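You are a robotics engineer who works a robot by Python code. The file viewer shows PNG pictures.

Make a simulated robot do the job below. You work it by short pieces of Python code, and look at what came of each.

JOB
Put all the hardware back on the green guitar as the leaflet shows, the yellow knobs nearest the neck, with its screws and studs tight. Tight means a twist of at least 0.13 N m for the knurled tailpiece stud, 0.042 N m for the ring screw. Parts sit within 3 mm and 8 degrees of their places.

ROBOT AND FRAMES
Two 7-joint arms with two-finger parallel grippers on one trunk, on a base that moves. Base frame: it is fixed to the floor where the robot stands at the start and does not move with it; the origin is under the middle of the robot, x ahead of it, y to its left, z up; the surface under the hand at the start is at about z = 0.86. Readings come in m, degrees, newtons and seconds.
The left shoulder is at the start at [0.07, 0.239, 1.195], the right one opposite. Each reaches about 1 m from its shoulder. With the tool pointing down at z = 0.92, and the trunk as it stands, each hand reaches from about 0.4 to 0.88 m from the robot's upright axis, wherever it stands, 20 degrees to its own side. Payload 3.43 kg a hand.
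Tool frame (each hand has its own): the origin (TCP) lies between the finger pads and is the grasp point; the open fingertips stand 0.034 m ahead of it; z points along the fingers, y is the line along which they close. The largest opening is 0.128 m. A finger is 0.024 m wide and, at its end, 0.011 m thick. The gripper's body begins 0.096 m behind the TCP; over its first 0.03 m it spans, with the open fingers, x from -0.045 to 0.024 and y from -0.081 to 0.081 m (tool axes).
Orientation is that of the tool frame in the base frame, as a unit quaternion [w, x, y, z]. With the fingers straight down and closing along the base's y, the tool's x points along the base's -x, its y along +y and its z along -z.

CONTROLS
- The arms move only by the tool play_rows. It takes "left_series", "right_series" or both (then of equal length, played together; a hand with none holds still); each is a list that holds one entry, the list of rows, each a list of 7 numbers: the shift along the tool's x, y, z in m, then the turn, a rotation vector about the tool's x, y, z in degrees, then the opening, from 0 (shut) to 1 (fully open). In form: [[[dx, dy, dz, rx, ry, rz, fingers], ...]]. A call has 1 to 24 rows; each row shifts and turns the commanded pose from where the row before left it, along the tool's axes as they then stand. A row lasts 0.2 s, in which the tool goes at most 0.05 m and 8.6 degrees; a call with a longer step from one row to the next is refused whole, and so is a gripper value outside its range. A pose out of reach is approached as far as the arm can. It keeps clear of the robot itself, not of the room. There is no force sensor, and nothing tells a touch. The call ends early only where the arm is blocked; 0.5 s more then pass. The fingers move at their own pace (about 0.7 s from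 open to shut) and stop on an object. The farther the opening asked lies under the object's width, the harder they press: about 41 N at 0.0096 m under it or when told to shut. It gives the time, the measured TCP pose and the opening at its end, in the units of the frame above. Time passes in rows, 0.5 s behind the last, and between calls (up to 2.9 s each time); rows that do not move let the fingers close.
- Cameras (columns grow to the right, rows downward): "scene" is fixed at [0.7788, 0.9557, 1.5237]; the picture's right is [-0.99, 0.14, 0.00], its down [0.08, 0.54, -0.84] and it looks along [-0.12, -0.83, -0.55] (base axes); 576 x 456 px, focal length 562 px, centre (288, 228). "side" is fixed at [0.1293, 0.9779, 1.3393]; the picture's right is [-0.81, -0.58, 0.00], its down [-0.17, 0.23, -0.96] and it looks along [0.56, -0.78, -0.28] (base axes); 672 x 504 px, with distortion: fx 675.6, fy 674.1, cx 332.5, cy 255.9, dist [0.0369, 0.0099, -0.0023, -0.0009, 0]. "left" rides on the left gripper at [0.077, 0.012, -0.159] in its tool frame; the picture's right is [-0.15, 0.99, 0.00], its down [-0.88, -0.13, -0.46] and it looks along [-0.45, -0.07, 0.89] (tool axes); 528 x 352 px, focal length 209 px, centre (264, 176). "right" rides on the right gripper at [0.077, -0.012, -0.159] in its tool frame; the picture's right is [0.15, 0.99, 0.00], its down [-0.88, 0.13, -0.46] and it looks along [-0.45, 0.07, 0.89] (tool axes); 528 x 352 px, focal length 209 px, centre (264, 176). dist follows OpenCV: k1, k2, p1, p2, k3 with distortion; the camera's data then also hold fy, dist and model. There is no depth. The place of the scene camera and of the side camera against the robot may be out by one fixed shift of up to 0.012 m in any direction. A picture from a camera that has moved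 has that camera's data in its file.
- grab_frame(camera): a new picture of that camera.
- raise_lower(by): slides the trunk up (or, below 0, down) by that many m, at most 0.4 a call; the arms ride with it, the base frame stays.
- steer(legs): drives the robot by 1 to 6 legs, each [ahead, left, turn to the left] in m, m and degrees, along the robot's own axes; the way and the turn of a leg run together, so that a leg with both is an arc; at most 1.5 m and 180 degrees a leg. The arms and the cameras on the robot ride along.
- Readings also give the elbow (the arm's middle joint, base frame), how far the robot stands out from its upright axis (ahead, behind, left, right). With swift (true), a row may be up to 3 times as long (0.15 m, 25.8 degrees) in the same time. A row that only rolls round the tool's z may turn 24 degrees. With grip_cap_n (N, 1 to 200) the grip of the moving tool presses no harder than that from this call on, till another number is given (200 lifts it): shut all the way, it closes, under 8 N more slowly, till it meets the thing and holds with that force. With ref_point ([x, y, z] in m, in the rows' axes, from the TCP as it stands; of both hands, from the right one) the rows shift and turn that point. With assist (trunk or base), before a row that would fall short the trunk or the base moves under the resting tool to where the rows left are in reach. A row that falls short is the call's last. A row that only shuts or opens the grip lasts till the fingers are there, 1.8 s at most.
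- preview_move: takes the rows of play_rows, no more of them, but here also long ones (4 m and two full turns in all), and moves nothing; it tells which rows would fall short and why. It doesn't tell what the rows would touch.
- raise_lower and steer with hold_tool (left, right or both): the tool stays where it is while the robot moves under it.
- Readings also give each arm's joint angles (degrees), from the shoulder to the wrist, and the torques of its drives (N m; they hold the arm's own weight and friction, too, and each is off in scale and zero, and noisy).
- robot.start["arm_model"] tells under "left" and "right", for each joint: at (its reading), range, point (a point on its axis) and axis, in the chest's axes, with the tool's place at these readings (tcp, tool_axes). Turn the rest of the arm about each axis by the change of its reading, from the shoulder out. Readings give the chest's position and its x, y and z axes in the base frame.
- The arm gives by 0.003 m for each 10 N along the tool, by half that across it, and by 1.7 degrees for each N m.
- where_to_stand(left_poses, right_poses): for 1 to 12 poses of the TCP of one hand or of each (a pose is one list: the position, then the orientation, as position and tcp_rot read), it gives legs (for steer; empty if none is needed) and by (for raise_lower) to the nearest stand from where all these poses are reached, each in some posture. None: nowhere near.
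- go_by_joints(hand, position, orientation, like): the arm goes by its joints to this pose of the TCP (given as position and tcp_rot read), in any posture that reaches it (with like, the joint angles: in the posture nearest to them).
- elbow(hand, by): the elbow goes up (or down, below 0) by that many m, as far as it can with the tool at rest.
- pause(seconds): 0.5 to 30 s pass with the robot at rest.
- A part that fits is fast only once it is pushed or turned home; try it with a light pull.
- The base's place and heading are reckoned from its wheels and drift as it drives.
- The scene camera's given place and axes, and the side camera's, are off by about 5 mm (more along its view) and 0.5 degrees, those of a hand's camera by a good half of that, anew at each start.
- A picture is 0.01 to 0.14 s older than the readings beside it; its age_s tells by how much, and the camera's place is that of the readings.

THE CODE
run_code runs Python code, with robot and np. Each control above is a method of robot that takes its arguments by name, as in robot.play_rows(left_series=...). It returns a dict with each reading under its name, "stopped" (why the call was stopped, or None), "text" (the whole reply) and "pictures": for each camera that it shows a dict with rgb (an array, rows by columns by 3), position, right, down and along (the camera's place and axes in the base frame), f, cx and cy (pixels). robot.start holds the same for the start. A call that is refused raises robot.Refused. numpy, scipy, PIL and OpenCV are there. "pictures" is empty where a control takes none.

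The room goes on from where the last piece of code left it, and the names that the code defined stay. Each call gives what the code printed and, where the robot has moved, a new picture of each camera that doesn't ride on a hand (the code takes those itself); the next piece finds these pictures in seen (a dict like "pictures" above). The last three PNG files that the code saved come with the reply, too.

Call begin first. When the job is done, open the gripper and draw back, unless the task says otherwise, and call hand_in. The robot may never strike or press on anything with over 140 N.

Request:
begin()

```text
The code runs in /workdir/runs/start0.
t: 0.0
left_position: [0.4986, 0.1598, 1.2136]
left_tcp_rot: [-0.001, -0.001, 1.0, 0.0]
left_gripper_width: 0.1277
left_joint angles: [103.8, 33.9, -65.7, 109.6, -66.7, 115.1, -96.5]
left_joint torques: [24.31, -0.73, 9.35, -3.36, 0.0, 0.24, 0.06]
left_elbow: [0.4291, 0.4541, 1.2967]
right_position: [0.4202, -0.1382, 1.208]
right_tcp_rot: [-0.001, 0.0, 1.0, 0.001]
right_gripper_width: 0.1282
right_joint angles: [101.6, 31.1, -58.3, 121.6, -59.5, 115.0, -79.8]
right_joint torques: [21.34, -0.75, 7.81, -3.16, -0.22, -0.17, 0.07]
right_elbow: [0.4391, -0.4336, 1.2873]
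trunk travel left (down, up): [-0.675, 0.265]
robot x, y, heading: [-0.0037, 0.0039, 0.1]
stands out: [0.545, 0.299, 0.533, 0.519]
chest position: [0.0052, 0.0008, 1.1949]
chest axes: [[1.0, 0.0, -0.0041], [0.0, 1.0, -0.0001], [0.0041, 0.0001, 1.0]]
at 0 s; pictures: scene, side
```

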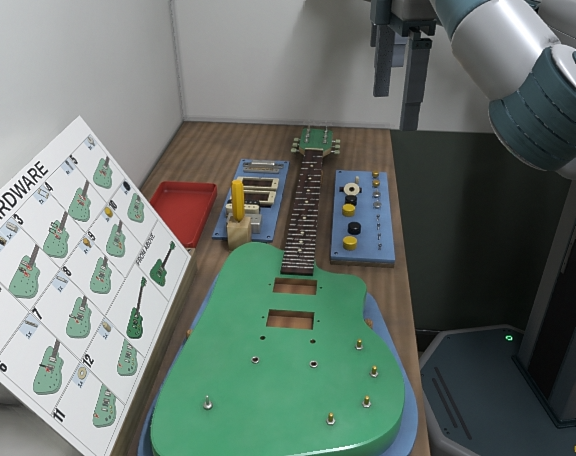

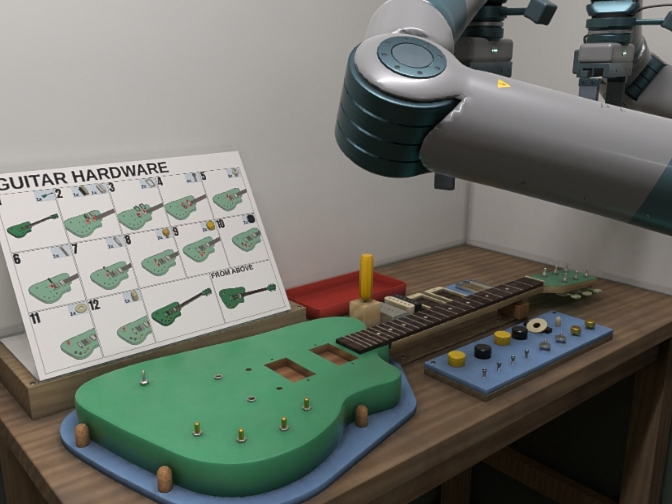

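```python
from PIL import Image
import json
print(robot.start.keys())
print(robot.start['arm_model'])
for c in ['left','right']:
    r=robot.grab_frame(camera=c)
    print(r.keys())
    p=r['pictures'][c]
    print({k:v for k,v in p.items() if k!='rgb'})
    Image.fromarray(p['rgb']).resize((1056,704),Image.LANCZOS).save(f'{c}.png')
for c in ['scene','side']:
    p=robot.start['pictures'][c]
    print({k:v for k,v in p.items() if k!='rgb'})
```

```text
dict_keys(['stopped', 'text', 't', 'left_position', 'left_tcp_rot', 'left_gripper_width', 'left_joint angles', 'left_joint torques', 'left_elbow', 'right_position', 'right_tcp_rot', 'right_gripper_width', 'right_joint angles', 'right_joint torques', 'right_elbow', 'trunk travel left (down, up)', 'robot x, y, heading', 'stands out', 'chest position', 'chest axes', 'pictures', 'arm_model'])
{'left': {'at': [103.76, 33.85, -65.66, 109.57, -66.72, 115.1, -96.49], 'range': [[-66.0, 170.0], [-23.0, 147.0], [-147.0, 147.0], [2.0, 144.0], [-164.0, 164.0], [-115.0, 115.0], [-172.0, 172.0]], 'point': [[0.0651, 0.1632, 0.0006], [0.0651, 0.2393, 0.0006], [0.1687, 0.3109, 0.0265], [0.4232, 0.4533, 0.1037], [0.4631, 0.3652, 0.1614], [0.486, 0.1593, 0.2587], [0.4864, 0.1593, 0.2037]], 'axis': [[0.0, -1.0, -0.0001], [-0.2418, -0.0001, 0.9703], [-0.8058, -0.557, -0.2008], [0.4431, -0.3422, -0.8286], [-0.1003, 0.8996, -0.4251], [0.9935, 0.114, 0.007], [-0.0071, 0.0001, 1.0]], 'slides': [False, False, False, False, False, False, False], 'tcp': [0.4877, 0.1593, 0.0227], 'tool_axes': [[-1.0, -0.001, -0.0071], [-0.001, 1.0, -0.0001], [0.0071, -0.0001, -1.0]]}, 'right': {'at': [101.59, 31.15, -58.26, 121.59, -59.48, 114.99, -79.75], 'range': [[-66.0, 170.0], [-23.0, 147.0], [-147.0, 147.0], [2.0, 144.0], [-164.0, 164.0], [-115.0, 115.0], [-172.0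, 172.0]], 'point': [[0.0651, -0.1634, 0.0006], [0.0651, -0.2395, 0.0006], [0.1728, -0.306, 0.0231], [0.4345, -0.4374, 0.0955], [0.4457, -0.3433, 0.1563], [0.4082, -0.1394, 0.2532], [0.4086, -0.1393, 0.1982]], 'axis': [[0.0, -1.0, -0.0001], [0.2049, 0.0001, -0.9788], [0.8377, -0.5172, 0.1753], [-0.4405, -0.4502, 0.7767], [-0.1639, 0.8909, 0.4235], [-0.9841, -0.1776, -0.0072], [0.0069, 0.0025, -1.0]], 'slides': [False, False, False, False, False, False, False], 'tcp': [0.4098, -0.1388, 0.0172], 'tool_axes': [[-1.0, 0.0003, -0.0069], [0.0003, 1.0, 0.0025], [0.0069, 0.0025, -1.0]]}}
dict_keys(['stopped', 'text', 'taken', 'pictures'])
{'position': array([0.4203, 0.1717, 1.3717]), 'right': array([ 1.454e-01,  9.894e-01, -8.000e-04]), 'down': array([ 0.8808, -0.1292,  0.4555]), 'along': array([ 0.4506, -0.0669, -0.8903]), 'f': 208.7, 'cx': 264.0, 'cy': 176.0, 'age_s': 0.044}
dict_keys(['stopped', 'text', 'taken', 'pictures'])
{'position': array([ 0.3436, -0.1489,  1.365 ]), 'right': array([-0.145 ,  0.9895,  0.0039]), 'down': array([0.8813, 0.1273, 0.455 ]), 'along': array([ 0.4497,  0.0694, -0.8905]), 'f': 208.7, 'cx': 264.0, 'cy': 176.0, 'age_s': 0.037}
{'position': array([0.7788, 0.9557, 1.5237]), 'right': array([-0.9898,  0.1423,  0.    ]), 'down': array([ 0.0781,  0.5433, -0.8359]), 'along': array([-0.1189, -0.8274, -0.5489]), 'f': 562.5, 'cx': 288.0, 'cy': 228.0, 'age_s': 0.021}
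{'position': array([0.1293, 0.9779, 1.3393]), 'right': array([-0.8123, -0.5832,  0.    ]), 'down': array([-0.1654,  0.2304, -0.9589]), 'along': array([ 0.5593, -0.779 , -0.2836]), 'f': 675.6, 'cx': 332.5, 'cy': 255.9, 'fy': 674.1, 'dist': array([ 0.0369,  0.0099, -0.0023, -0.0009,  0.    ]), 'model': 'radial', 'age_s': 0.037}
at 0 s; pictures: left.png, right.png
```

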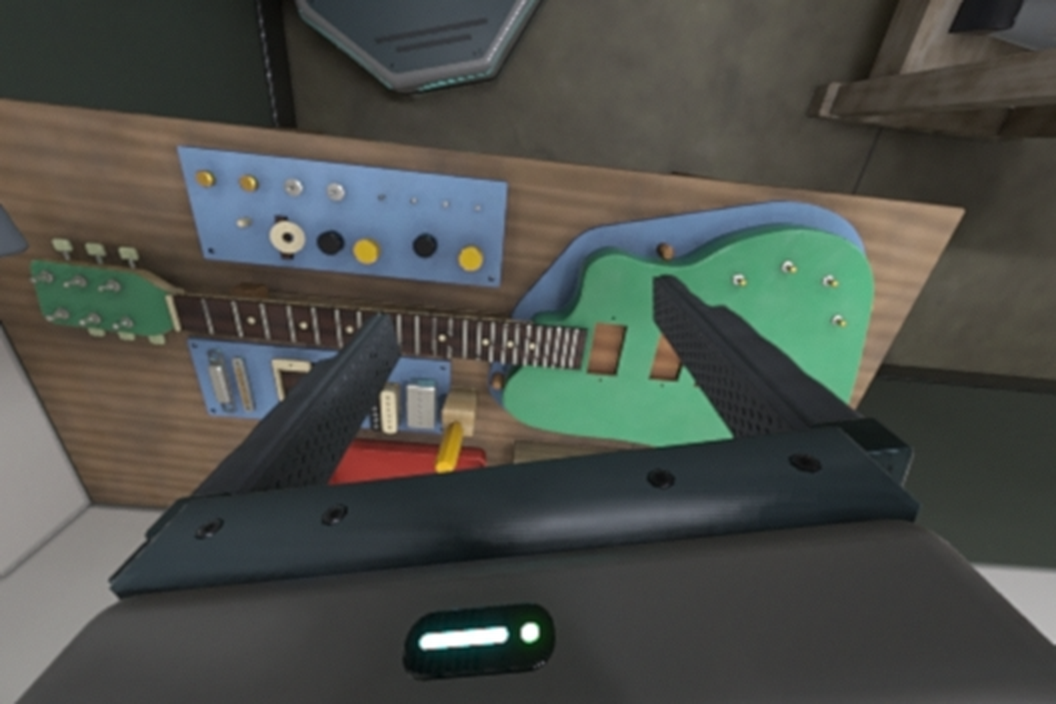

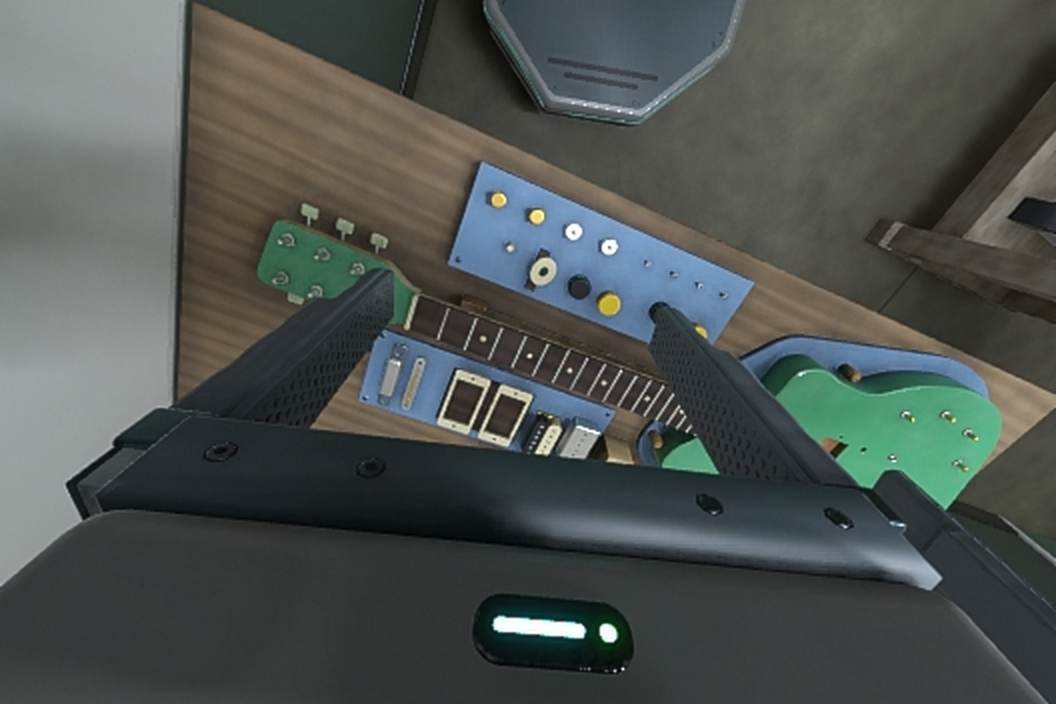

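```python
def crop(p,box,s,name):
    im=Image.fromarray(p['rgb'] if isinstance(p,dict) else p).crop(box)
    im=im.resize((int(im.width*s),int(im.height*s)),Image.BICUBIC); im.save(name)
S=robot.start['pictures']
crop(S['side'],(0,140,300,390),4,'a.png')
crop(S['scene'],(130,110,410,290),4,'b.png')
crop(S['side'],(330,240,630,410),4,'c.png')
```

```text
at 0 s; pictures: a.png, b.png, c.png
```

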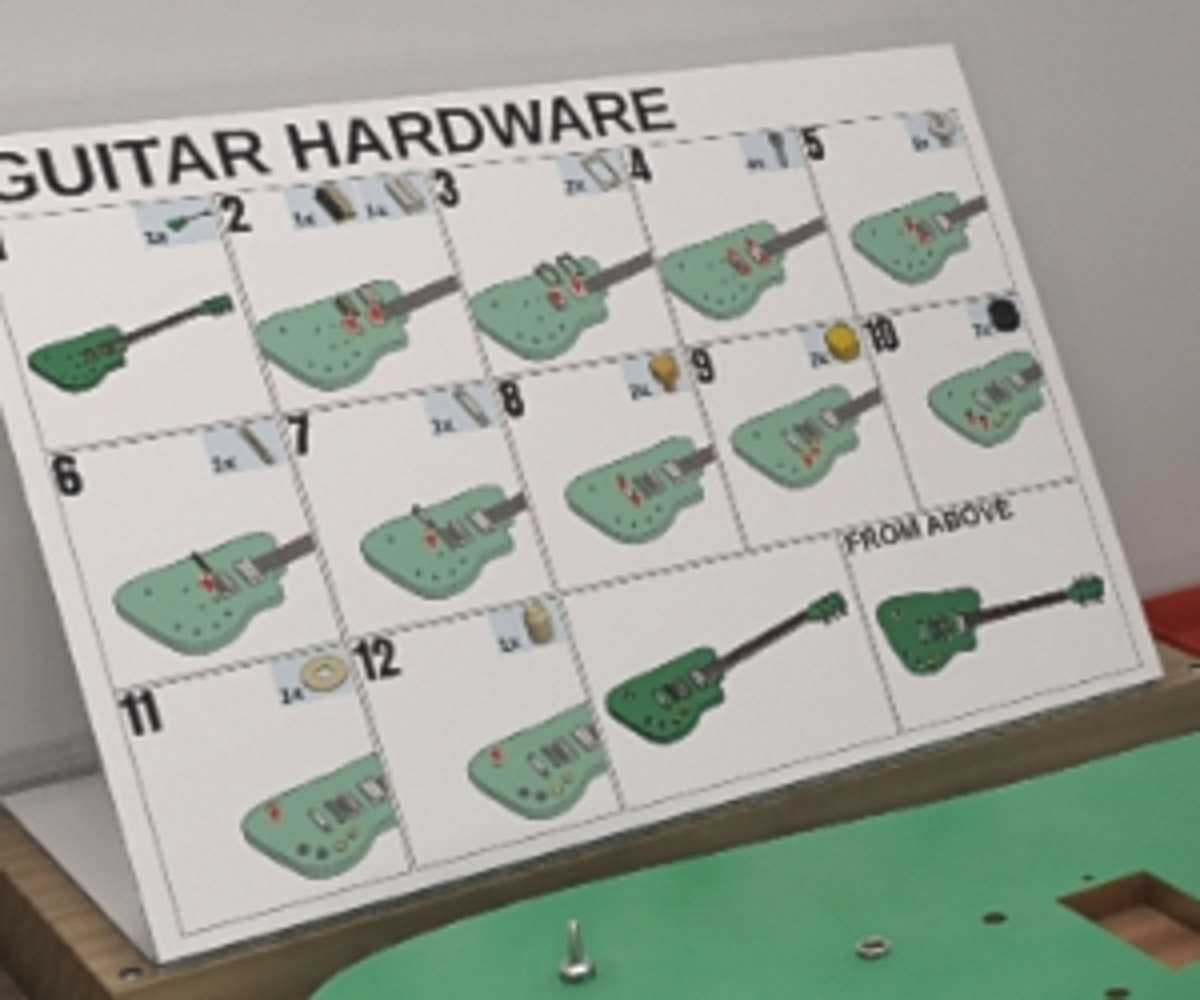

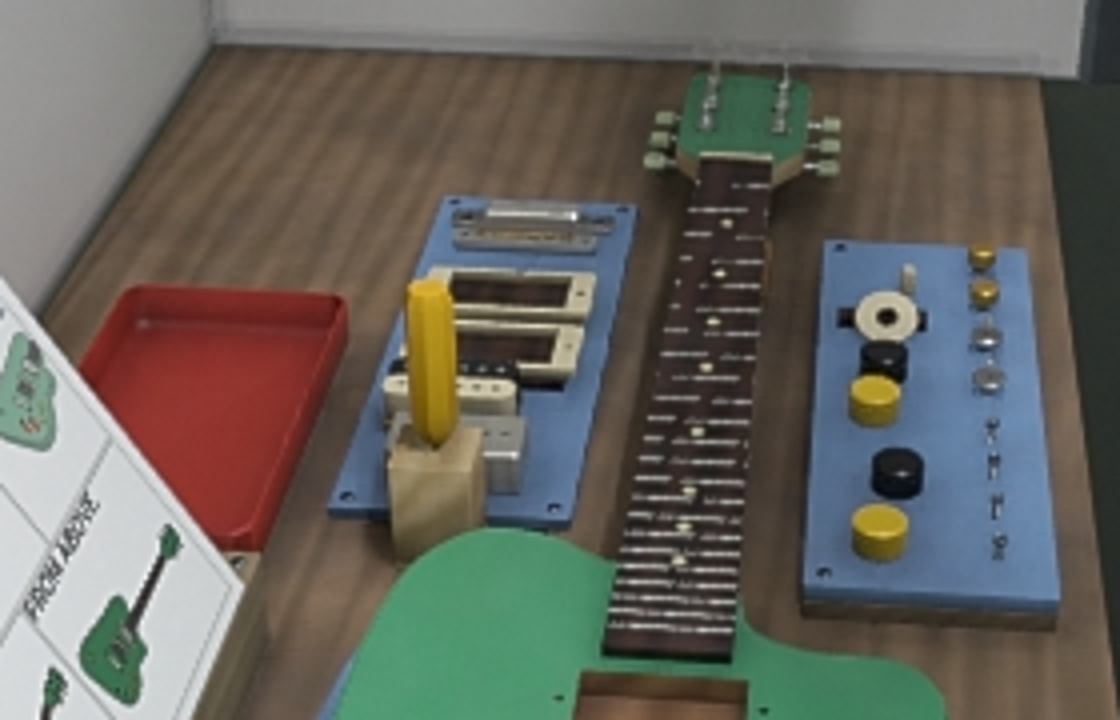

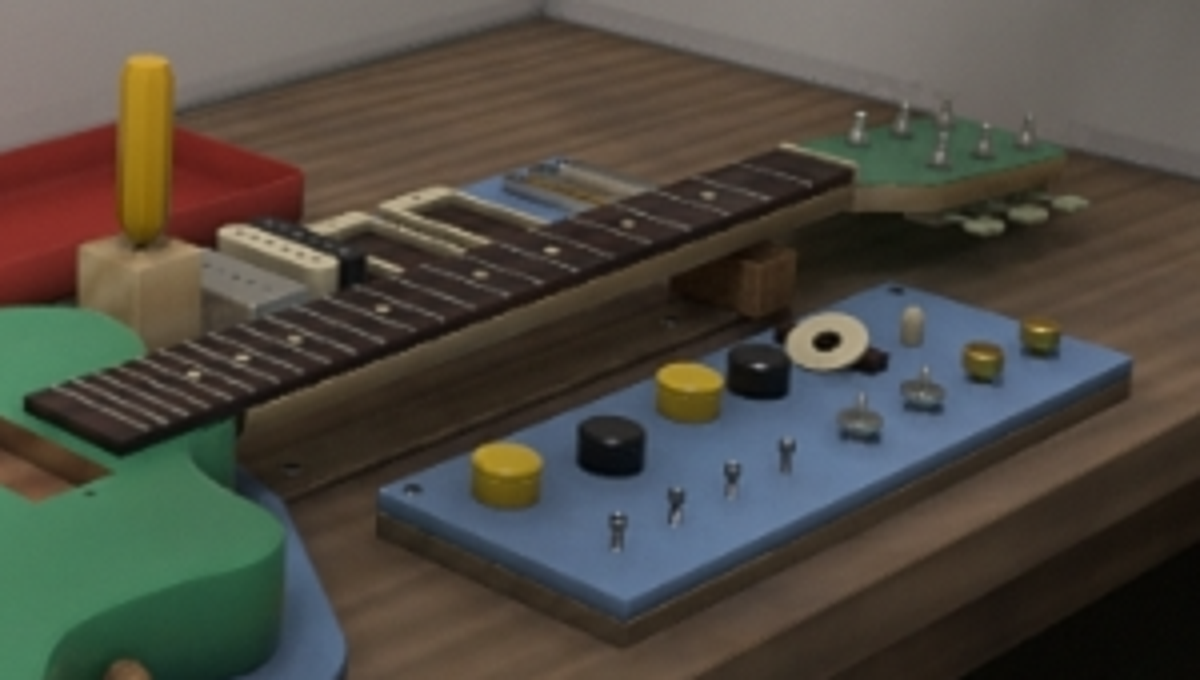

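```python
import time, cv2, pickle
from scipy.spatial.transform import Rotation as Rot
from scipy.optimize import least_squares
from PIL import ImageDraw
np.set_printoptions(precision=4,suppress=True,linewidth=150)
def q2R(q): return Rot.from_quat([q[1],q[2],q[3],q[0]]).as_matrix()
def R2q(R):
    q=Rot.from_matrix(R).as_quat(); return [q[3],q[0],q[1],q[2]]
def camR(p): return np.array([p['right'],p['down'],p['along']]).T
def proj(p,X):
    X=np.atleast_2d(X); c=(X-p['position'])@camR(p)
    x=c[:,0]/c[:,2]; y=c[:,1]/c[:,2]
    if 'dist' in p:
        k1,k2,p1,p2,k3=p['dist']; r2=x*x+y*y; k=1+k1*r2+k2*r2*r2+k3*r2**3
        x,y=x*k+2*p1*x*y+p2*(r2+2*x*x), y*k+p1*(r2+2*y*y)+2*p2*x*y
    return np.stack([p['f']*x+p['cx'],p.get('fy',p['f'])*y+p['cy']],1)
def ray(p,uv):
    x=(uv[0]-p['cx'])/p['f']; y=(uv[1]-p['cy'])/p.get('fy',p['f'])
    if 'dist' in p:
        x,y=cv2.undistortPoints(np.array([[[x,y]]],float),np.eye(3),np.array(p['dist']))[0,0]
    d=camR(p)@np.array([x,y,1.]); return d/np.linalg.norm(d)
def onz(p,uv,z):
    d=ray(p,uv); return p['position']+d*(z-p['position'][2])/d[2]
def tri(obs):
    A=np.zeros((3,3)); b=np.zeros(3)
    for p,uv in obs:
        d=ray(p,uv); M=np.eye(3)-np.outer(d,d); A+=M; b+=M@p['position']
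    X=np.linalg.solve(A,b)
    return X,[np.round(proj(p,X)[0]-uv,1).tolist() for p,uv in obs]
L0=robot.grab_frame(camera='left')['pictures']['left'];R0=robot.grab_frame(camera='right')['pictures']['right']
sc,sd=S['scene'],S['side']
print('yellow knob1',tri([(sc,(350,241)),(sd,(456.5,355)),(L0,(235,129.5))]))
print('yellow knob2',tri([(sc,(348.5,208)),(sd,(502.5,335)),(L0,(183,125.5)),(R0,(304.5,152.5))]))
print('gold2',tri([(sc,(375.5,173)),(sd,(590,322)),(L0,(102.5,89.5)),(R0,(249,100))]))
print('driver top',tri([(sc,(237.5,181)),(sd,(367,255))]))
print('switch',tri([(sc,(208,404)),(sd,(144,382))]))
print('bush1',tri([(sc,(255,359)),(sd,(218,377))]))
print('bush2',tri([(sc,(313,363)),(sd,(251,399))]))
print('pot',tri([(sc,(331,420)),(sd,(197,433)),(L0,(418,160))]))
print('pot',tri([(sc,(359,346)),(sd,(306,408)),(L0,(369,140))]))
print('leaf TR',tri([(sc,(80,116)),(sd,(238,151))]))
print('leaf BR',tri([(sc,(191,256)),(sd,(291,309))]))
print('leaf BL',onz(sd,(40,381),0.9))
print('table corner',tri([(sc,(184,121)),(sd,(467,243))]))
```

```text
yellow knob1 (array([0.5319, 0.0872, 0.9002]), [[0.3, 2.5], [0.7, -2.7], [-0.4, 0.2]])
yellow knob2 (array([ 0.5051, -0.0277,  0.9012]), [[1.5, 3.3], [0.2, -2.9], [-0.9, 0.0], [-0.5, 1.0]])
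gold2 (array([ 0.4068, -0.1711,  0.9013]), [[1.2, 3.4], [-0.6, -3.2], [-1.7, -0.6], [-0.6, 1.0]])
driver top (array([0.7413, 0.0173, 1.0099]), [[-0.5, 3.0], [1.5, -2.9]])
switch (array([0.8136, 0.4548, 0.9208]), [[-0.3, 2.0], [1.3, -1.5]])
bush1 (array([0.745 , 0.3849, 0.9205]), [[-0.3, 2.4], [1.6, -2.1]])
bush2 (array([0.6644, 0.4066, 0.9223]), [[-0.3, 2.8], [1.8, -2.6]])
pot (array([0.6599, 0.5021, 0.9201]), [[-1.5, 2.2], [3.2, -1.3], [0.9, -0.0]])
pot (array([0.5927, 0.383 , 0.9219]), [[-1.1, 2.7], [2.7, -2.5], [0.5, -0.1]])
leaf TR (array([0.987 , 0.0739, 1.1775]), [[-0.4, 3.0], [1.1, -2.4]])
leaf BR (array([0.8368, 0.1138, 0.9159]), [[-0.4, 2.3], [1.3, -2.1]])
leaf BL [0.9662 0.5141 0.9   ]
table corner (array([ 0.8637, -0.6733,  0.856 ]), [[-0.2, 1.3], [0.6, -1.3]])
at 0 s; pictures: none, as the robot has not moved
```

```python
for n,p,uv,z in [('wall a',R0,(97,2),.86),('wall b',R0,(88,200),.86),('front a',R0,(200,47),.86),('front b',R0,(480,197),.86),('front L',L0,(482,104),.86),('front L2',L0,(10,50),.86),('base f1',L0,(200,46),.25),('base f2',L0,(248,40),.25),('base f1 R',R0,(274,57),.25),('base f2 R',R0,(320,62),.25),('head',R0,(135,125),.93),('nut',R0,(206,156),.93)]:
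    print(n,onz(p,uv,z))
print(tri([(L0,(200,46)),(R0,(274,57))]),tri([(L0,(248,40)),(R0,(320,62))]))
print(tri([(L0,(408,50)),(R0,(436,117))]))
print(onz(sc,(391,129),.86),onz(sc,(184,121),.86),onz(sc,(428,450),.86))
def rect(p,x0,x1,y0,y1,z,res,name=None,frame=None):
    # top view: rows = -u (far at top), cols = -v
    us=np.arange(x1,x0,-res); vs=np.arange(y1,y0,-res)
    U,V=np.meshgrid(us,vs,indexing='ij')
    P=np.stack([U.ravel(),V.ravel(),np.full(U.size,z)],1)
    if frame is not None: P=P@frame.T
    uv=proj(p,P).astype(np.float32)-0.5
    im=cv2.remap(p['rgb'],uv[:,0].reshape(U.shape),uv[:,1].reshape(U.shape),cv2.INTER_CUBIC)
    if name: Image.fromarray(im).save(name)
    return im
rect(sc,0.3,1.15,-0.75,0.7,0.9,0.0013,'a.png');
```

```text
wall a [ 0.2765 -0.4776  0.86  ]
wall b [ 0.7477 -0.5993  0.86  ]
front a [ 0.3218 -0.2835  0.86  ]
front b [0.5769 0.5157 0.86  ]
front L [0.5661 0.6653 0.86  ]
front L2 [ 0.3069 -0.3526  0.86  ]
base f1 [ 0.284  -0.1053  0.25  ]
base f2 [0.2932 0.1164 0.25  ]
base f1 R [ 0.2856 -0.106   0.25  ]
base f2 R [0.2744 0.1111 0.25  ]
head [ 0.4839 -0.3973  0.93  ]
nut [ 0.5322 -0.2502  0.93  ]
(array([ 0.2847, -0.1058,  0.2488]), [[0.0, 0.3], [0.1, -0.2]]) (array([0.2811, 0.1164, 0.2199]), [[0.0, -2.2], [-0.8, 1.9]])
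(array([0.4464, 0.9702, 0.0276]), [[-0.4, 0.9], [0.6, -0.6]])
[ 0.2603 -0.526   0.86  ] [ 0.8626 -0.6735  0.86  ] [0.5262 0.5195 0.86  ]
at 0 s; pictures: a.png
```

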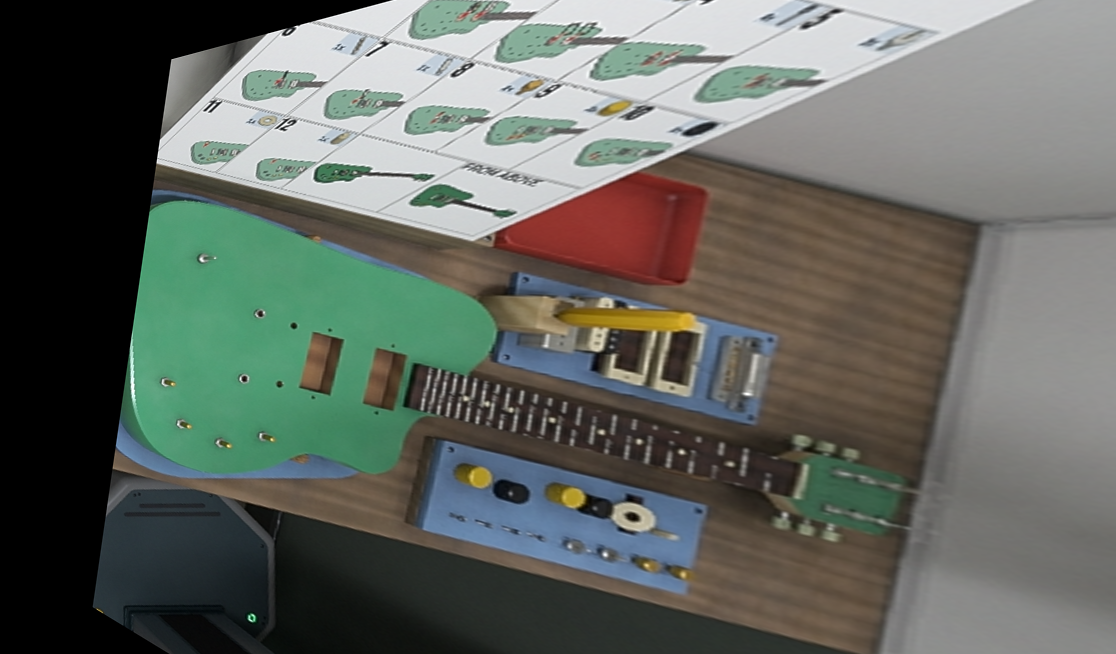

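```python
r=robot.raise_lower(by=0.08); print(r['text'])
r=robot.steer(legs=[[0.075,0.09,0],[0,0,-6]]); print(r['text'])
last=r
```

```text
t: 1.6
left_position: [0.4981, 0.1598, 1.2918]
left_tcp_rot: [-0.002, -0.001, 1.0, 0.0]
left_gripper_width: 0.1277
left_joint angles: [103.7, 33.9, -65.5, 109.6, -66.6, 115.2, -96.4]
left_joint torques: [24.44, -0.73, 8.96, -3.39, -0.09, 0.38, -0.02]
left_elbow: [0.4309, 0.4529, 1.3756]
right_position: [0.4201, -0.1383, 1.287]
right_tcp_rot: [-0.002, 0.0, 1.0, 0.001]
right_gripper_width: 0.1282
right_joint angles: [101.6, 31.1, -58.2, 121.6, -59.4, 115.0, -79.7]
right_joint torques: [21.1, -1.19, 7.49, -2.4, -0.04, -0.1, 0.15]
right_elbow: [0.4421, -0.4352, 1.3654]
trunk travel left (down, up): [-0.755, 0.185]
robot x, y, heading: [-0.0037, 0.0039, 0.1]
stands out: [0.545, 0.299, 0.533, 0.519]
chest position: [0.0051, 0.0003, 1.2736]
chest axes: [[1.0, 0.0, -0.0044], [0.0, 1.0, -0.0001], [0.0044, 0.0001, 1.0]]
t: 4.2
left_position: [0.5858, 0.1958, 1.2929]
left_tcp_rot: [-0.001, 0.052, 0.999, 0.0]
left_gripper_width: 0.1277
left_joint angles: [103.8, 33.8, -65.5, 109.5, -66.6, 115.3, -96.4]
left_joint torques: [24.6, -0.27, 9.18, -2.55, -0.1, 0.27, 0.05]
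left_elbow: [0.5474, 0.4947, 1.3753]
right_position: [0.4778, -0.092, 1.2879]
right_tcp_rot: [-0.001, 0.052, 0.999, 0.0]
right_gripper_width: 0.1282
right_joint angles: [101.6, 31.1, -58.2, 121.5, -59.4, 115.1, -79.7]
right_joint torques: [20.6, -0.89, 7.67, -2.82, -0.3, -0.17, 0.07]
right_elbow: [0.466, -0.3904, 1.3636]
trunk travel left (down, up): [-0.754, 0.186]
robot x, y, heading: [0.0756, 0.0898, -5.8]
stands out: [0.545, 0.299, 0.533, 0.518]
chest position: [0.0789, 0.0883, 1.2745]
chest axes: [[0.9946, -0.1041, -0.004], [0.1041, 0.9946, -0.0002], [0.004, -0.0002, 1.0]]
at 4 s; pictures: scene, side
```

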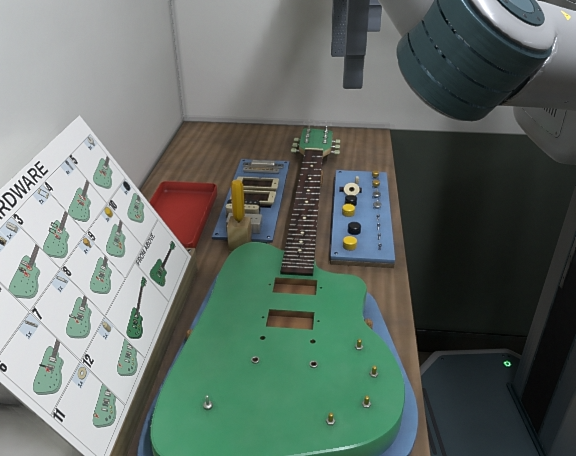

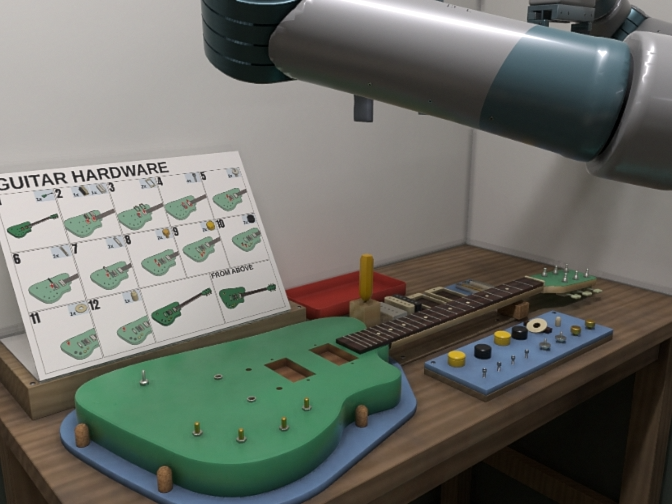

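```python
TH=np.radians(-14.3)
TB=Rot.from_euler('z',TH).as_matrix()   # table frame -> base frame
def Rz(a): return Rot.from_euler('z',a,degrees=True).as_matrix()
def Ry(a): return Rot.from_euler('y',a,degrees=True).as_matrix()
def Rx(a): return Rot.from_euler('x',a,degrees=True).as_matrix()
D0=np.diag([-1.,1,-1])
def RD(yaw=0,pitch=0,roll=0):
    # pitch>0: fingers point toward the tool's -x side (away from the camera side)
    return Rz(yaw)@Ry(-pitch)@Rx(roll)@D0
def meas(h,r=None):
    r=r or last
    return TB.T@np.array(r[h+'_position']), TB.T@q2R(r[h+'_tcp_rot'])
def toT(p):
    q=dict(p)
    for k in ['position','right','down','along']: q[k]=TB.T@np.array(p[k])
    return q
cmd={h:list(meas(h))+[1.0] for h in ['left','right']}
def rows_to(P0,R0_,P1,R1,g,step=0.04,astep=8.0,nmin=1):
    rv=Rot.from_matrix(R0_.T@R1).as_rotvec(degrees=True)
    ang=np.linalg.norm(rv)
    n=int(max(nmin,np.ceil(np.linalg.norm(P1-P0)/step-1e-9),np.ceil(ang/astep-1e-9)))
    rows=[];R=R0_.copy()
    dR=Rot.from_rotvec(rv/n,degrees=True).as_matrix()
    for i in range(n):
        rows.append([float(x) for x in list(R.T@(P1-P0)/n)+list(rv/n)+[g]]); R=R@dR
    return rows
def apply_rows(h,rows):
    P,R,g=cmd[h]
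    for w in rows:
        P=P+R@np.array(w[:3]); R=R@Rot.from_rotvec(w[3:6],degrees=True).as_matrix(); g=w[6]
    cmd[h]=[P,R,g]
def play(h,rows,**kw):
    global last
    for i in range(0,len(rows),24):
        ch=rows[i:i+24]
        r=robot.play_rows(**{h+'_series':[ch]},**kw); last=r
        apply_rows(h,ch)
        if r['stopped']:
            print('STOPPED',r['stopped']); print(r['text'][:400])
            P,R=meas(h); cmd[h][0]=P; cmd[h][1]=R
            raise RuntimeError('stopped')
    return r
def err(h):
    P,R=meas(h)
    return (P-cmd[h][0])*1000, Rot.from_matrix(R@cmd[h][1].T).as_rotvec(degrees=True)
def st(h='left'):
    P,R=meas(h); e=err(h)
    print(h,'P',P,'err mm',e[0].round(1),'deg',e[1].round(2),'w',last[h+'_gripper_width'],'J',last[h+'_joint angles'],'T',last[h+'_joint torques'])
def mv(h,P=None,R=None,g=None,step=0.04,astep=8.0,nmin=1,hold=0,**kw):
    P0,R0_,g0=cmd[h]
    P=P0 if P is None else np.array(P,float); R=R0_ if R is None else R; g=g0 if g is None else g
    rows=rows_to(P0,R0_,P,R,g,step,astep,nmin)+[[0,0,0,0,0,0,g]]*hold
    return play(h,rows,**kw)
def pv(h,P,R):
    P0,R0_,g0=cmd[h]
    rv=Rot.from_matrix(R0_.T@R).as_rotvec(degrees=True)
    r=robot.preview_move(**{h+'_series':[[[float(x) for x in list(R0_.T@(np.array(P)-P0))+list(rv)+[g0]]]]})
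    print(r['text'])
PICS=[]
def snap(c,tag=''):
    r=robot.grab_frame(camera=c); p=toT(r['pictures'][c]); p['cam']=c; p['tag']=tag
    if c in('left','right'):
        p['tcp']=meas(c); p['w']=last[c+'_gripper_width']; p['cmd']=[np.copy(x) for x in cmd[c]]
    p['id']=len(PICS); PICS.append(p); return p
def show(p,name='a.png',s=2,box=None):
    im=Image.fromarray(p['rgb'])
    if box: im=im.crop(box)
    im.resize((int(im.width*s),int(im.height*s)),Image.BICUBIC).save(name)
st();st('right')
mv('left',[0.58,0.52,1.12],RD(0)); st()
mv('left',hold=2); st()
for i in range(3):
    mv('left',[0.58,0.52,1.11-0.01*i]); st()
p=snap('left'); show(p)
print(last.keys(), last['pictures'].keys())
```

```text
left P [0.5193 0.3344 1.2929] err mm [0. 0. 0.] deg [0. 0. 0.] w 0.1277 J [103.8, 33.8, -65.5, 109.5, -66.6, 115.3, -96.4] T [24.6, -0.27, 9.18, -2.55, -0.1, 0.27, 0.05]
right P [0.4857 0.0289 1.2879] err mm [0. 0. 0.] deg [0. 0. 0.] w 0.1282 J [101.6, 31.1, -58.2, 121.5, -59.4, 115.1, -79.7] T [20.6, -0.89, 7.67, -2.82, -0.3, -0.17, 0.07]
left P [0.5776 0.5194 1.1198] err mm [-2.4 -0.6 -0.2] deg [ 0.14 -0.21  0.41] w 0.1277 J [96.5, 54.8, -86.0, 105.1, -84.3, 97.7, -137.1] T [23.17, -1.36, 11.11, -1.64, -0.12, 0.33, -0.1]
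left P [0.5777 0.5194 1.1199] err mm [-2.3 -0.6 -0.1] deg [ 0.03 -0.23  0.41] w 0.1277 J [96.5, 54.7, -86.0, 105.1, -84.3, 97.7, -137.1] T [22.46, -1.18, 10.66, -1.99, -0.22, 0.19, -0.04]
left P [0.5793 0.5177 1.1117] err mm [-0.7 -2.3  1.7] deg [ 0.03 -0.23  0.41] w 0.1277 J [95.5, 54.9, -86.3, 105.6, -85.0, 96.9, -137.0] T [22.35, -0.63, 10.15, -1.42, -0.15, 0.15, -0.04]
left P [0.5792 0.5188 1.1011] err mm [-0.8 -1.2  1.1] deg [ 0.03 -0.23  0.41] w 0.1277 J [94.5, 55.1, -86.5, 105.7, -85.9, 96.0, -137.1] T [21.97, -0.18, 11.06, -1.16, -0.22, 0.19, 0.08]
left P [0.5796 0.5202 1.0909] err mm [-0.4  0.2  0.9] deg [ 0.03 -0.23  0.41] w 0.1277 J [93.7, 55.2, -86.7, 105.9, -86.6, 95.2, -137.1] T [22.48, 0.19, 10.55, -0.77, -0.17, 0.13, -0.01]
dict_keys(['stopped', 'text', 't', 'left_position', 'left_tcp_rot', 'left_gripper_width', 'left_joint angles', 'left_joint torques', 'left_elbow', 'right_position', 'right_tcp_rot', 'right_gripper_width', 'right_joint angles', 'right_joint torques', 'right_elbow', "left joints allow a turn about the tool's z of", 'trunk travel left (down, up)', 'robot x, y, heading', 'stands out', 'chest position', 'chest axes', 'pictures']) dict_keys([])
at 10 s; pictures: scene, side, a.png
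```

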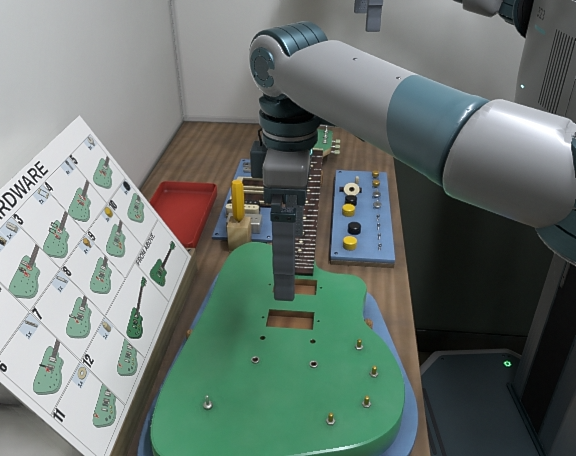

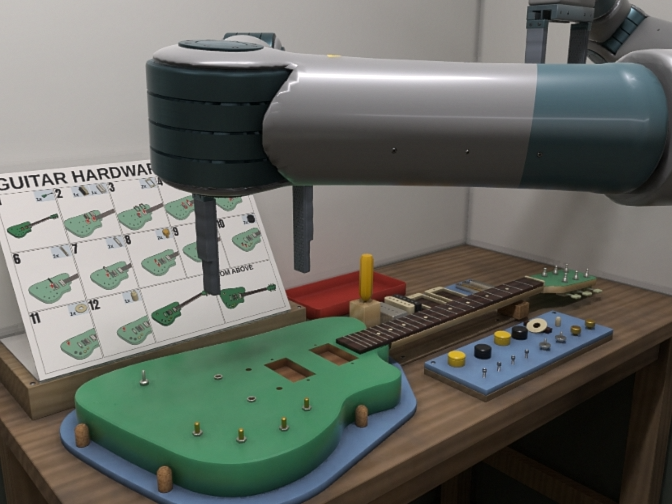

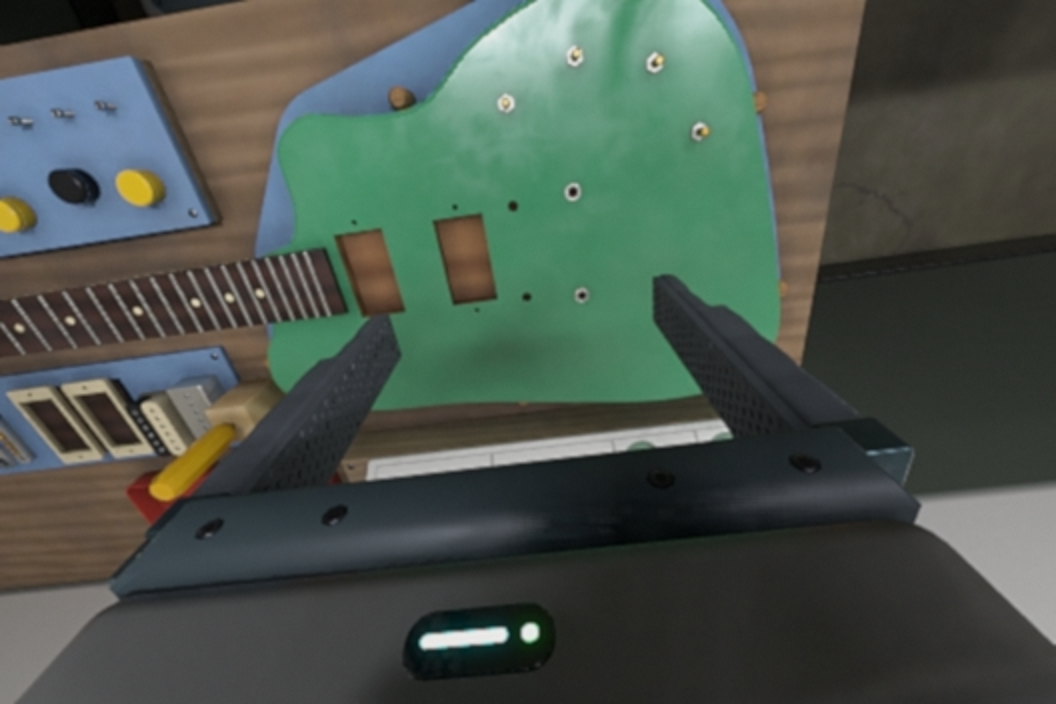

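```python
print(last["left joints allow a turn about the tool's z of"])
LN=np.array([-0.86,0,0.51]); LUP=np.array([0.51,0,0.86]); LB=np.array([0.785,0.53,0.916])
def leafpt(v,s): return np.array([LB[0],v,LB[2]])+LUP*s
Rl=RD(0,40)
print(Rl)
mv('left',[0.66,0.53,1.14],Rl)
tip=leafpt(0.53,0.24)+LN*0.07
mv('left',tip-Rl[:,2]*0.034,Rl,step=0.03); st()
p=snap('left','leaf'); 
Image.fromarray(p['rgb'][::-1,::-1]).resize((1056,704),Image.BICUBIC).save('a.png')
```

```text
[30.0, -310.0]
[[-0.766   0.      0.6428]
 [ 0.      1.      0.    ]
 [-0.6428  0.     -0.766 ]]
left P [0.8228 0.5303 1.1849] err mm [-2.5  0.3  0.8] deg [-0.18 -0.11  0.05] w 0.1277 J [94.6, 44.5, -82.9, 84.1, -109.4, 66.5, -145.5] T [28.21, -0.03, 11.01, -0.09, -0.59, -0.45, -0.08]
at 13 s; pictures: scene, side, a.png
```

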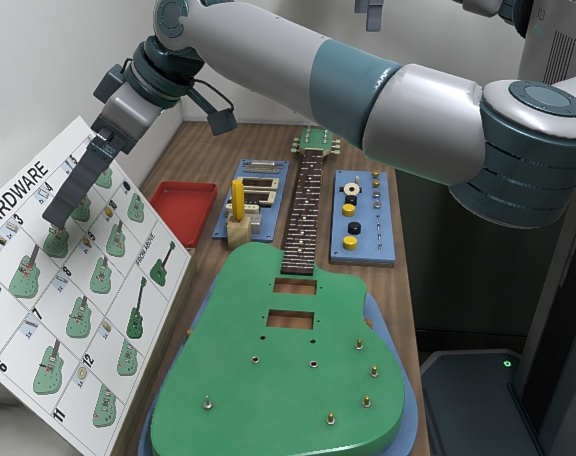

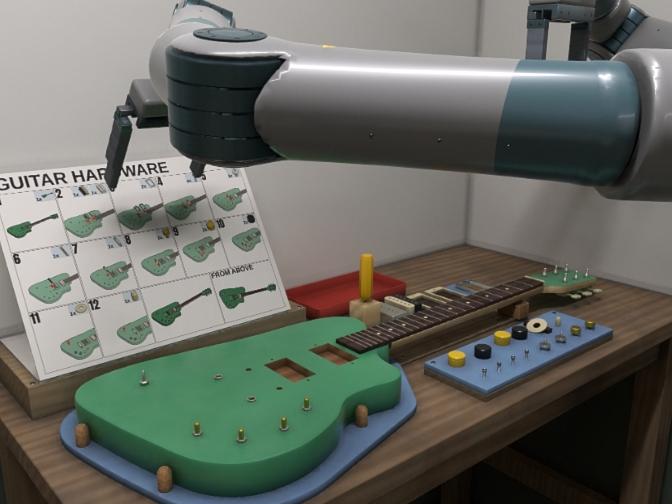

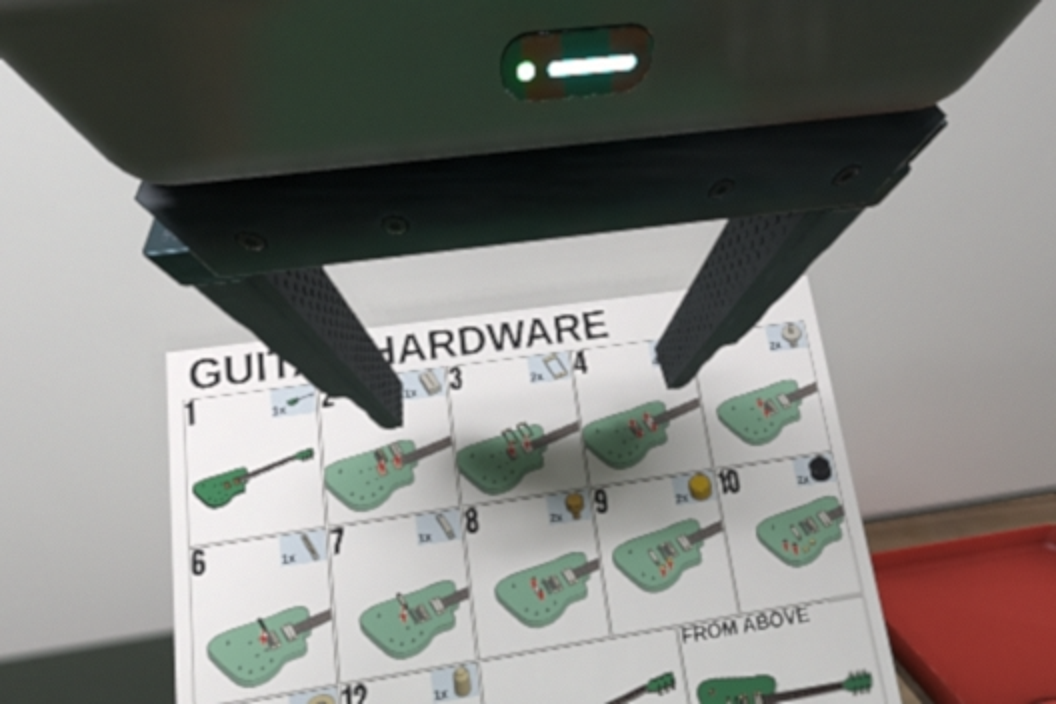

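```python
pa=PICS[-1]
mv('left',cmd['left'][0]+np.array([-0.03,0.12,-0.02]),step=0.03); st()
pb=snap('left','leaf')
Image.fromarray(pb['rgb'][::-1,::-1]).resize((1056,704),Image.BICUBIC).save('a.png')
```

```text
left P [0.7946 0.6511 1.1642] err mm [-0.8  1.1  0.1] deg [-0.34  0.02  0.12] w 0.1277 J [91.2, 54.2, -81.2, 80.0, -103.6, 61.4, -160.2] T [26.43, 0.9, 10.7, -0.08, -0.48, -0.37, -0.06]
at 15 s; pictures: scene, side, a.png
```

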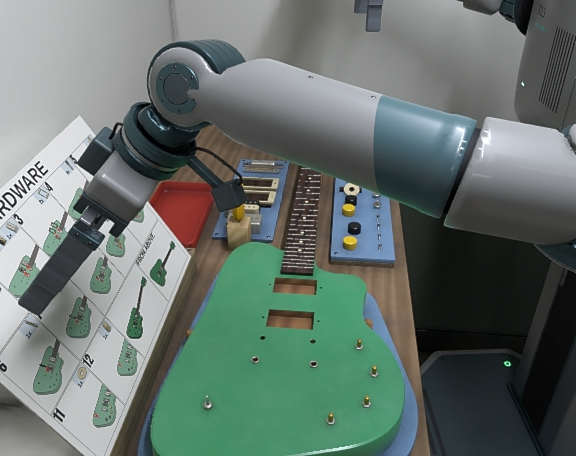

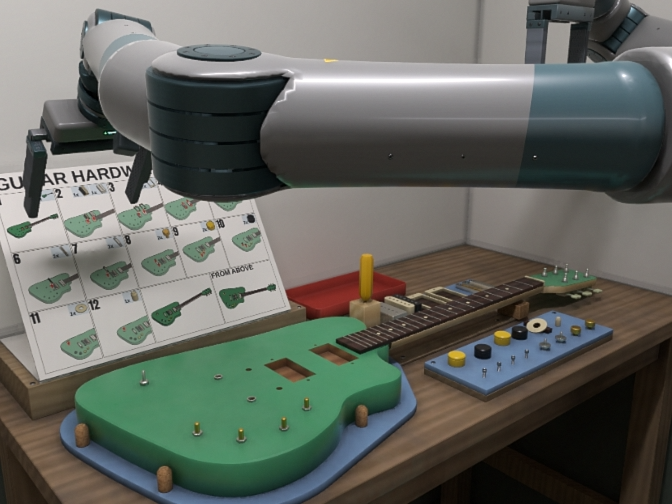

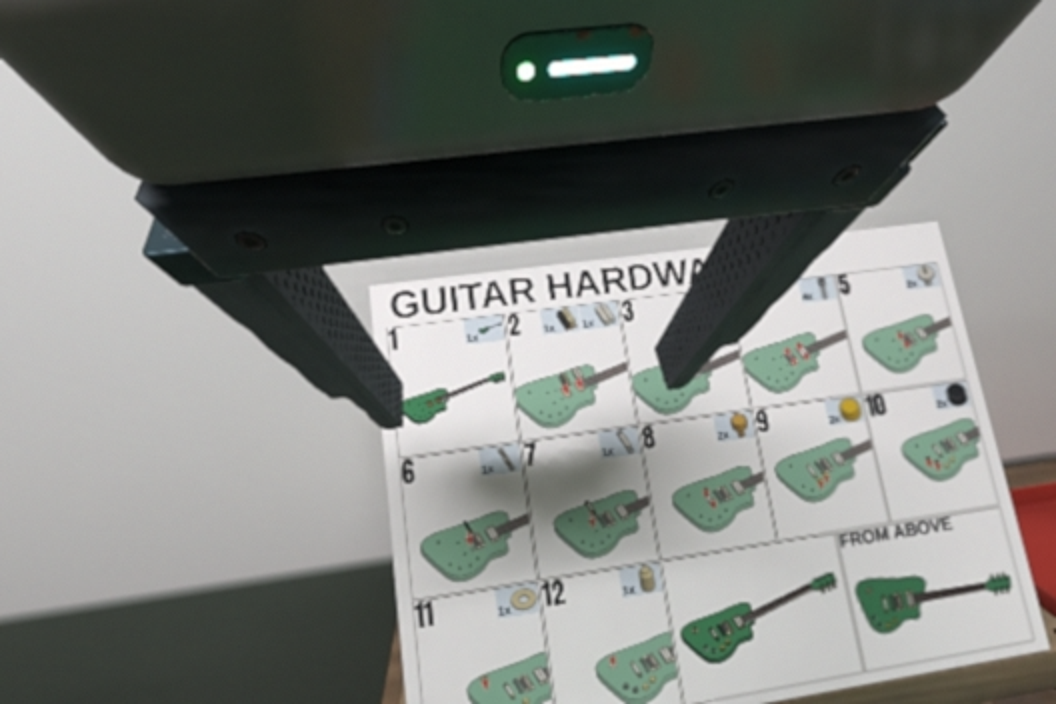

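```python
f=lambda x,y:(528-x/2,352-y/2)
pts=[]
for a,b in [((167,353),(369,286)),((807,277),(936,222)),((699,486),(849,409)),((820,467),(955,395)),((573,503),(738,423)),((462,682),(647,578)),((662,684),(824,582)),((304,454),(497,377))]:
    X,e=tri([(pa,f(*a)),(pb,f(*b))]); pts.append(X); print(X,e,'dist to guess',(X-LB)@LN)
pts=np.array(pts); c0=pts.mean(0); n=np.linalg.svd(pts-c0)[2][2]; n*=np.sign(n[2]); print(c0,n)
LN=n; LC=c0
def onleaf(p,uv):
    d=ray(p,uv); return p['position']+d*((LC-p['position'])@LN)/(d@LN)
for nm,uv in [('2',(572,385)),('8',(722,495)),('9',(825,465)),('12',(650,660)),('above',(900,602)),('7',(605,518))]: print(nm,onleaf(pb,f(*uv)))
CAMT={}
for h,sg in [('left',1),('right',-1)]:
    Rc=np.array([[-0.146*sg,0.989,0],[-0.881,-0.130*sg,-0.455],[-0.450,-0.068*sg,0.890]]).T
    U,_,Vt=np.linalg.svd(Rc); CAMT[h]=(np.array([0.077,0.012*sg,-0.159]),U@Vt)
def handpts(P,R,w):
    k=[[sx*0.012,sy*(w/2+0.011),0.034] for sx in(-1,1) for sy in(-1,1)]+[[x,sy*0.081,z] for x in(-0.045,0.024) for sy in(-1,1) for z in(-0.096,-0.14)]+[[0.077+a,b,-0.159-c] for a in(-.025,.03) for b in(-.04,.04) for c in(0,0.04)]+[[a,b,-0.26] for a in(-.06,.06) for b in(-.06,.06)]
    return P+np.array(k)@R.T
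def lookpose(h,X,Rcam,uv,dist):
    d=Rcam@np.array([(uv[0]-264)/208.7,(uv[1]-176)/208.7,1]); d/=np.linalg.norm(d)
    C=X-d*dist; R=Rcam@CAMT[h][1].T
    return C-R@CAMT[h][0],R
LUP=np.array([0,0,1.])-LN*LN[2]; LUP/=np.linalg.norm(LUP); LV=np.cross(LUP,-LN); print(LUP,LV)
def leafcam(side,ang,tilt=0):
    a=-LN*np.cos(np.radians(ang))+side*LV*np.sin(np.radians(ang)); dn=LUP; rt=np.cross(dn,a)
    return np.array([rt,dn,a]).T@Rx(tilt)
X=onleaf(pb,f(722,495))
for tilt in(0,15,25):
  for dist in (0.14,0.16):
    P,R=lookpose('left',X,leafcam(-1,45,tilt),(460,130),dist); H=handpts(P,R,0.0)
    print(tilt,dist,P,R[:,2],((H-LC)@LN).min(),np.argmin((H-LC)@LN),H[:,2].min())
```

```text
[0.9238 0.7452 1.1748] [[0.2, 0.4], [-0.2, -0.4]] dist to guess 0.012665345612535767
[0.9322 0.3188 1.1725] [[0.2, 0.5], [-0.2, -0.4]] dist to guess 0.004249010406712343
[0.8636 0.4246 1.0631] [[0.3, 0.4], [-0.3, -0.3]] dist to guess 0.007377325723218309
[0.8681 0.3376 1.059 ] [[0.2, 0.2], [-0.2, -0.1]] dist to guess 0.0014723170477369974
[0.8628 0.507  1.0653] [[0.2, 0.4], [-0.2, -0.3]] dist to guess 0.009231761686953263
[0.8172 0.5866 0.9883] [[0.3, 1.1], [-0.5, -0.9]] dist to guess 0.009114416278057954
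[0.8075 0.4694 0.9699] [[0.6, 1.0], [-0.7, -0.8]] dist to guess 0.008171170889882303
[0.8871 0.6668 1.1121] [[0.1, 0.3], [-0.1, -0.3]] dist to guess 0.01218954039107721
[0.8703 0.507  1.0756] [-0.8594 -0.0232  0.5108]
2 [0.8827 0.6172 1.1015]
8 [0.8405 0.5275 1.0265]
9 [0.8465 0.4508 1.033 ]
12 [0.7927 0.5939 0.9491]
above [0.799  0.4199 0.9518]
7 [0.8376 0.6086 1.0252]
[0.5106 0.0138 0.8597] [-0.027   0.9996  0.    ]
0 0.14 [0.8422 0.4063 1.0498] [ 0.3261 -0.6205 -0.7131] -0.020341974491477878 1 1.0141449229765644
0 0.16 [0.8268 0.4065 1.0626] [ 0.3261 -0.6205 -0.7131] -0.0006049358573938763 1 1.0269543673430848
15 0.14 [0.8332 0.4044 1.0314] [ 0.1235 -0.5212 -0.8444] -0.02002240614208396 1 0.9940494318352613
15 0.16 [0.8205 0.4037 1.0468] [ 0.1235 -0.5212 -0.8444] -0.0012128159829312988 1 1.009494950889259
25 0.14 [0.8254 0.4051 1.0202] [-0.0171 -0.4347 -0.9004] -0.025112058456558423 6 0.9829815316170607
25 0.16 [0.8147 0.4036 1.037 ] [-0.0171 -0.4347 -0.9004] -0.007276740061968248 6 0.999793710439999
at 15 s; pictures: none, as the robot has not moved
```

```python
X=np.array([0.855,0.57,1.052])
P,R=lookpose('left',X,leafcam(-1,45,0),(450,130),0.18); H=handpts(P,R,0.0); print(P,((H-LC)@LN).min())
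mv('left',g=0.0,hold=2)
pv('left',P+LN*0.08,R)
mv('left',P+LN*0.08,R); st()
mv('left',P,R,step=0.02); st()
def planeview(p,C,ex,ey,w,h,res):
    a=(np.arange(int(w/res))*res-w/2); b=(np.arange(int(h/res))*res-h/2)
    A,B=np.meshgrid(a,b); X=C+A.reshape(-1,1)*ex+B.reshape(-1,1)*ey
    uv=proj(p,X).astype(np.float32)-0.5
    return cv2.remap(p['rgb'],uv[:,0].reshape(A.shape),uv[:,1].reshape(A.shape),cv2.INTER_CUBIC)
p=snap('left','leaf')
Image.fromarray(planeview(p,X,-LV,-LUP,0.24,0.16,0.0002)).save('a.png')
```

```text
[0.8264 0.4538 1.1014] 0.018426260181825364
left hand would fall short: row 1 (row 1: joint 7 at its end (1 is at the shoulder); short by 0.105 m and 22.0 degrees; another posture of the arm reaches the last pose; with assist the robot looks for a place from which the rows are in reach)
left P [0.7734 0.5501 1.1533] err mm [15.7 98.1 11.1] deg [12.26 -4.76 16.44] w 0.0 J [81.0, 51.1, -65.3, 81.3, -90.1, 68.6, -171.8] T [25.86, 2.65, 11.3, 0.66, 0.1, -0.32, -0.04]
left P [0.7737 0.55   1.1529] err mm [-52.7  96.1  51.5] deg [12.26 -4.76 16.44] w 0.0 J [81.0, 51.0, -65.3, 81.2, -90.0, 68.5, -171.9] T [25.33, 3.16, 10.26, 0.24, -0.08, -0.54, -0.12]
at 18 s; pictures: scene, side, a.png
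```

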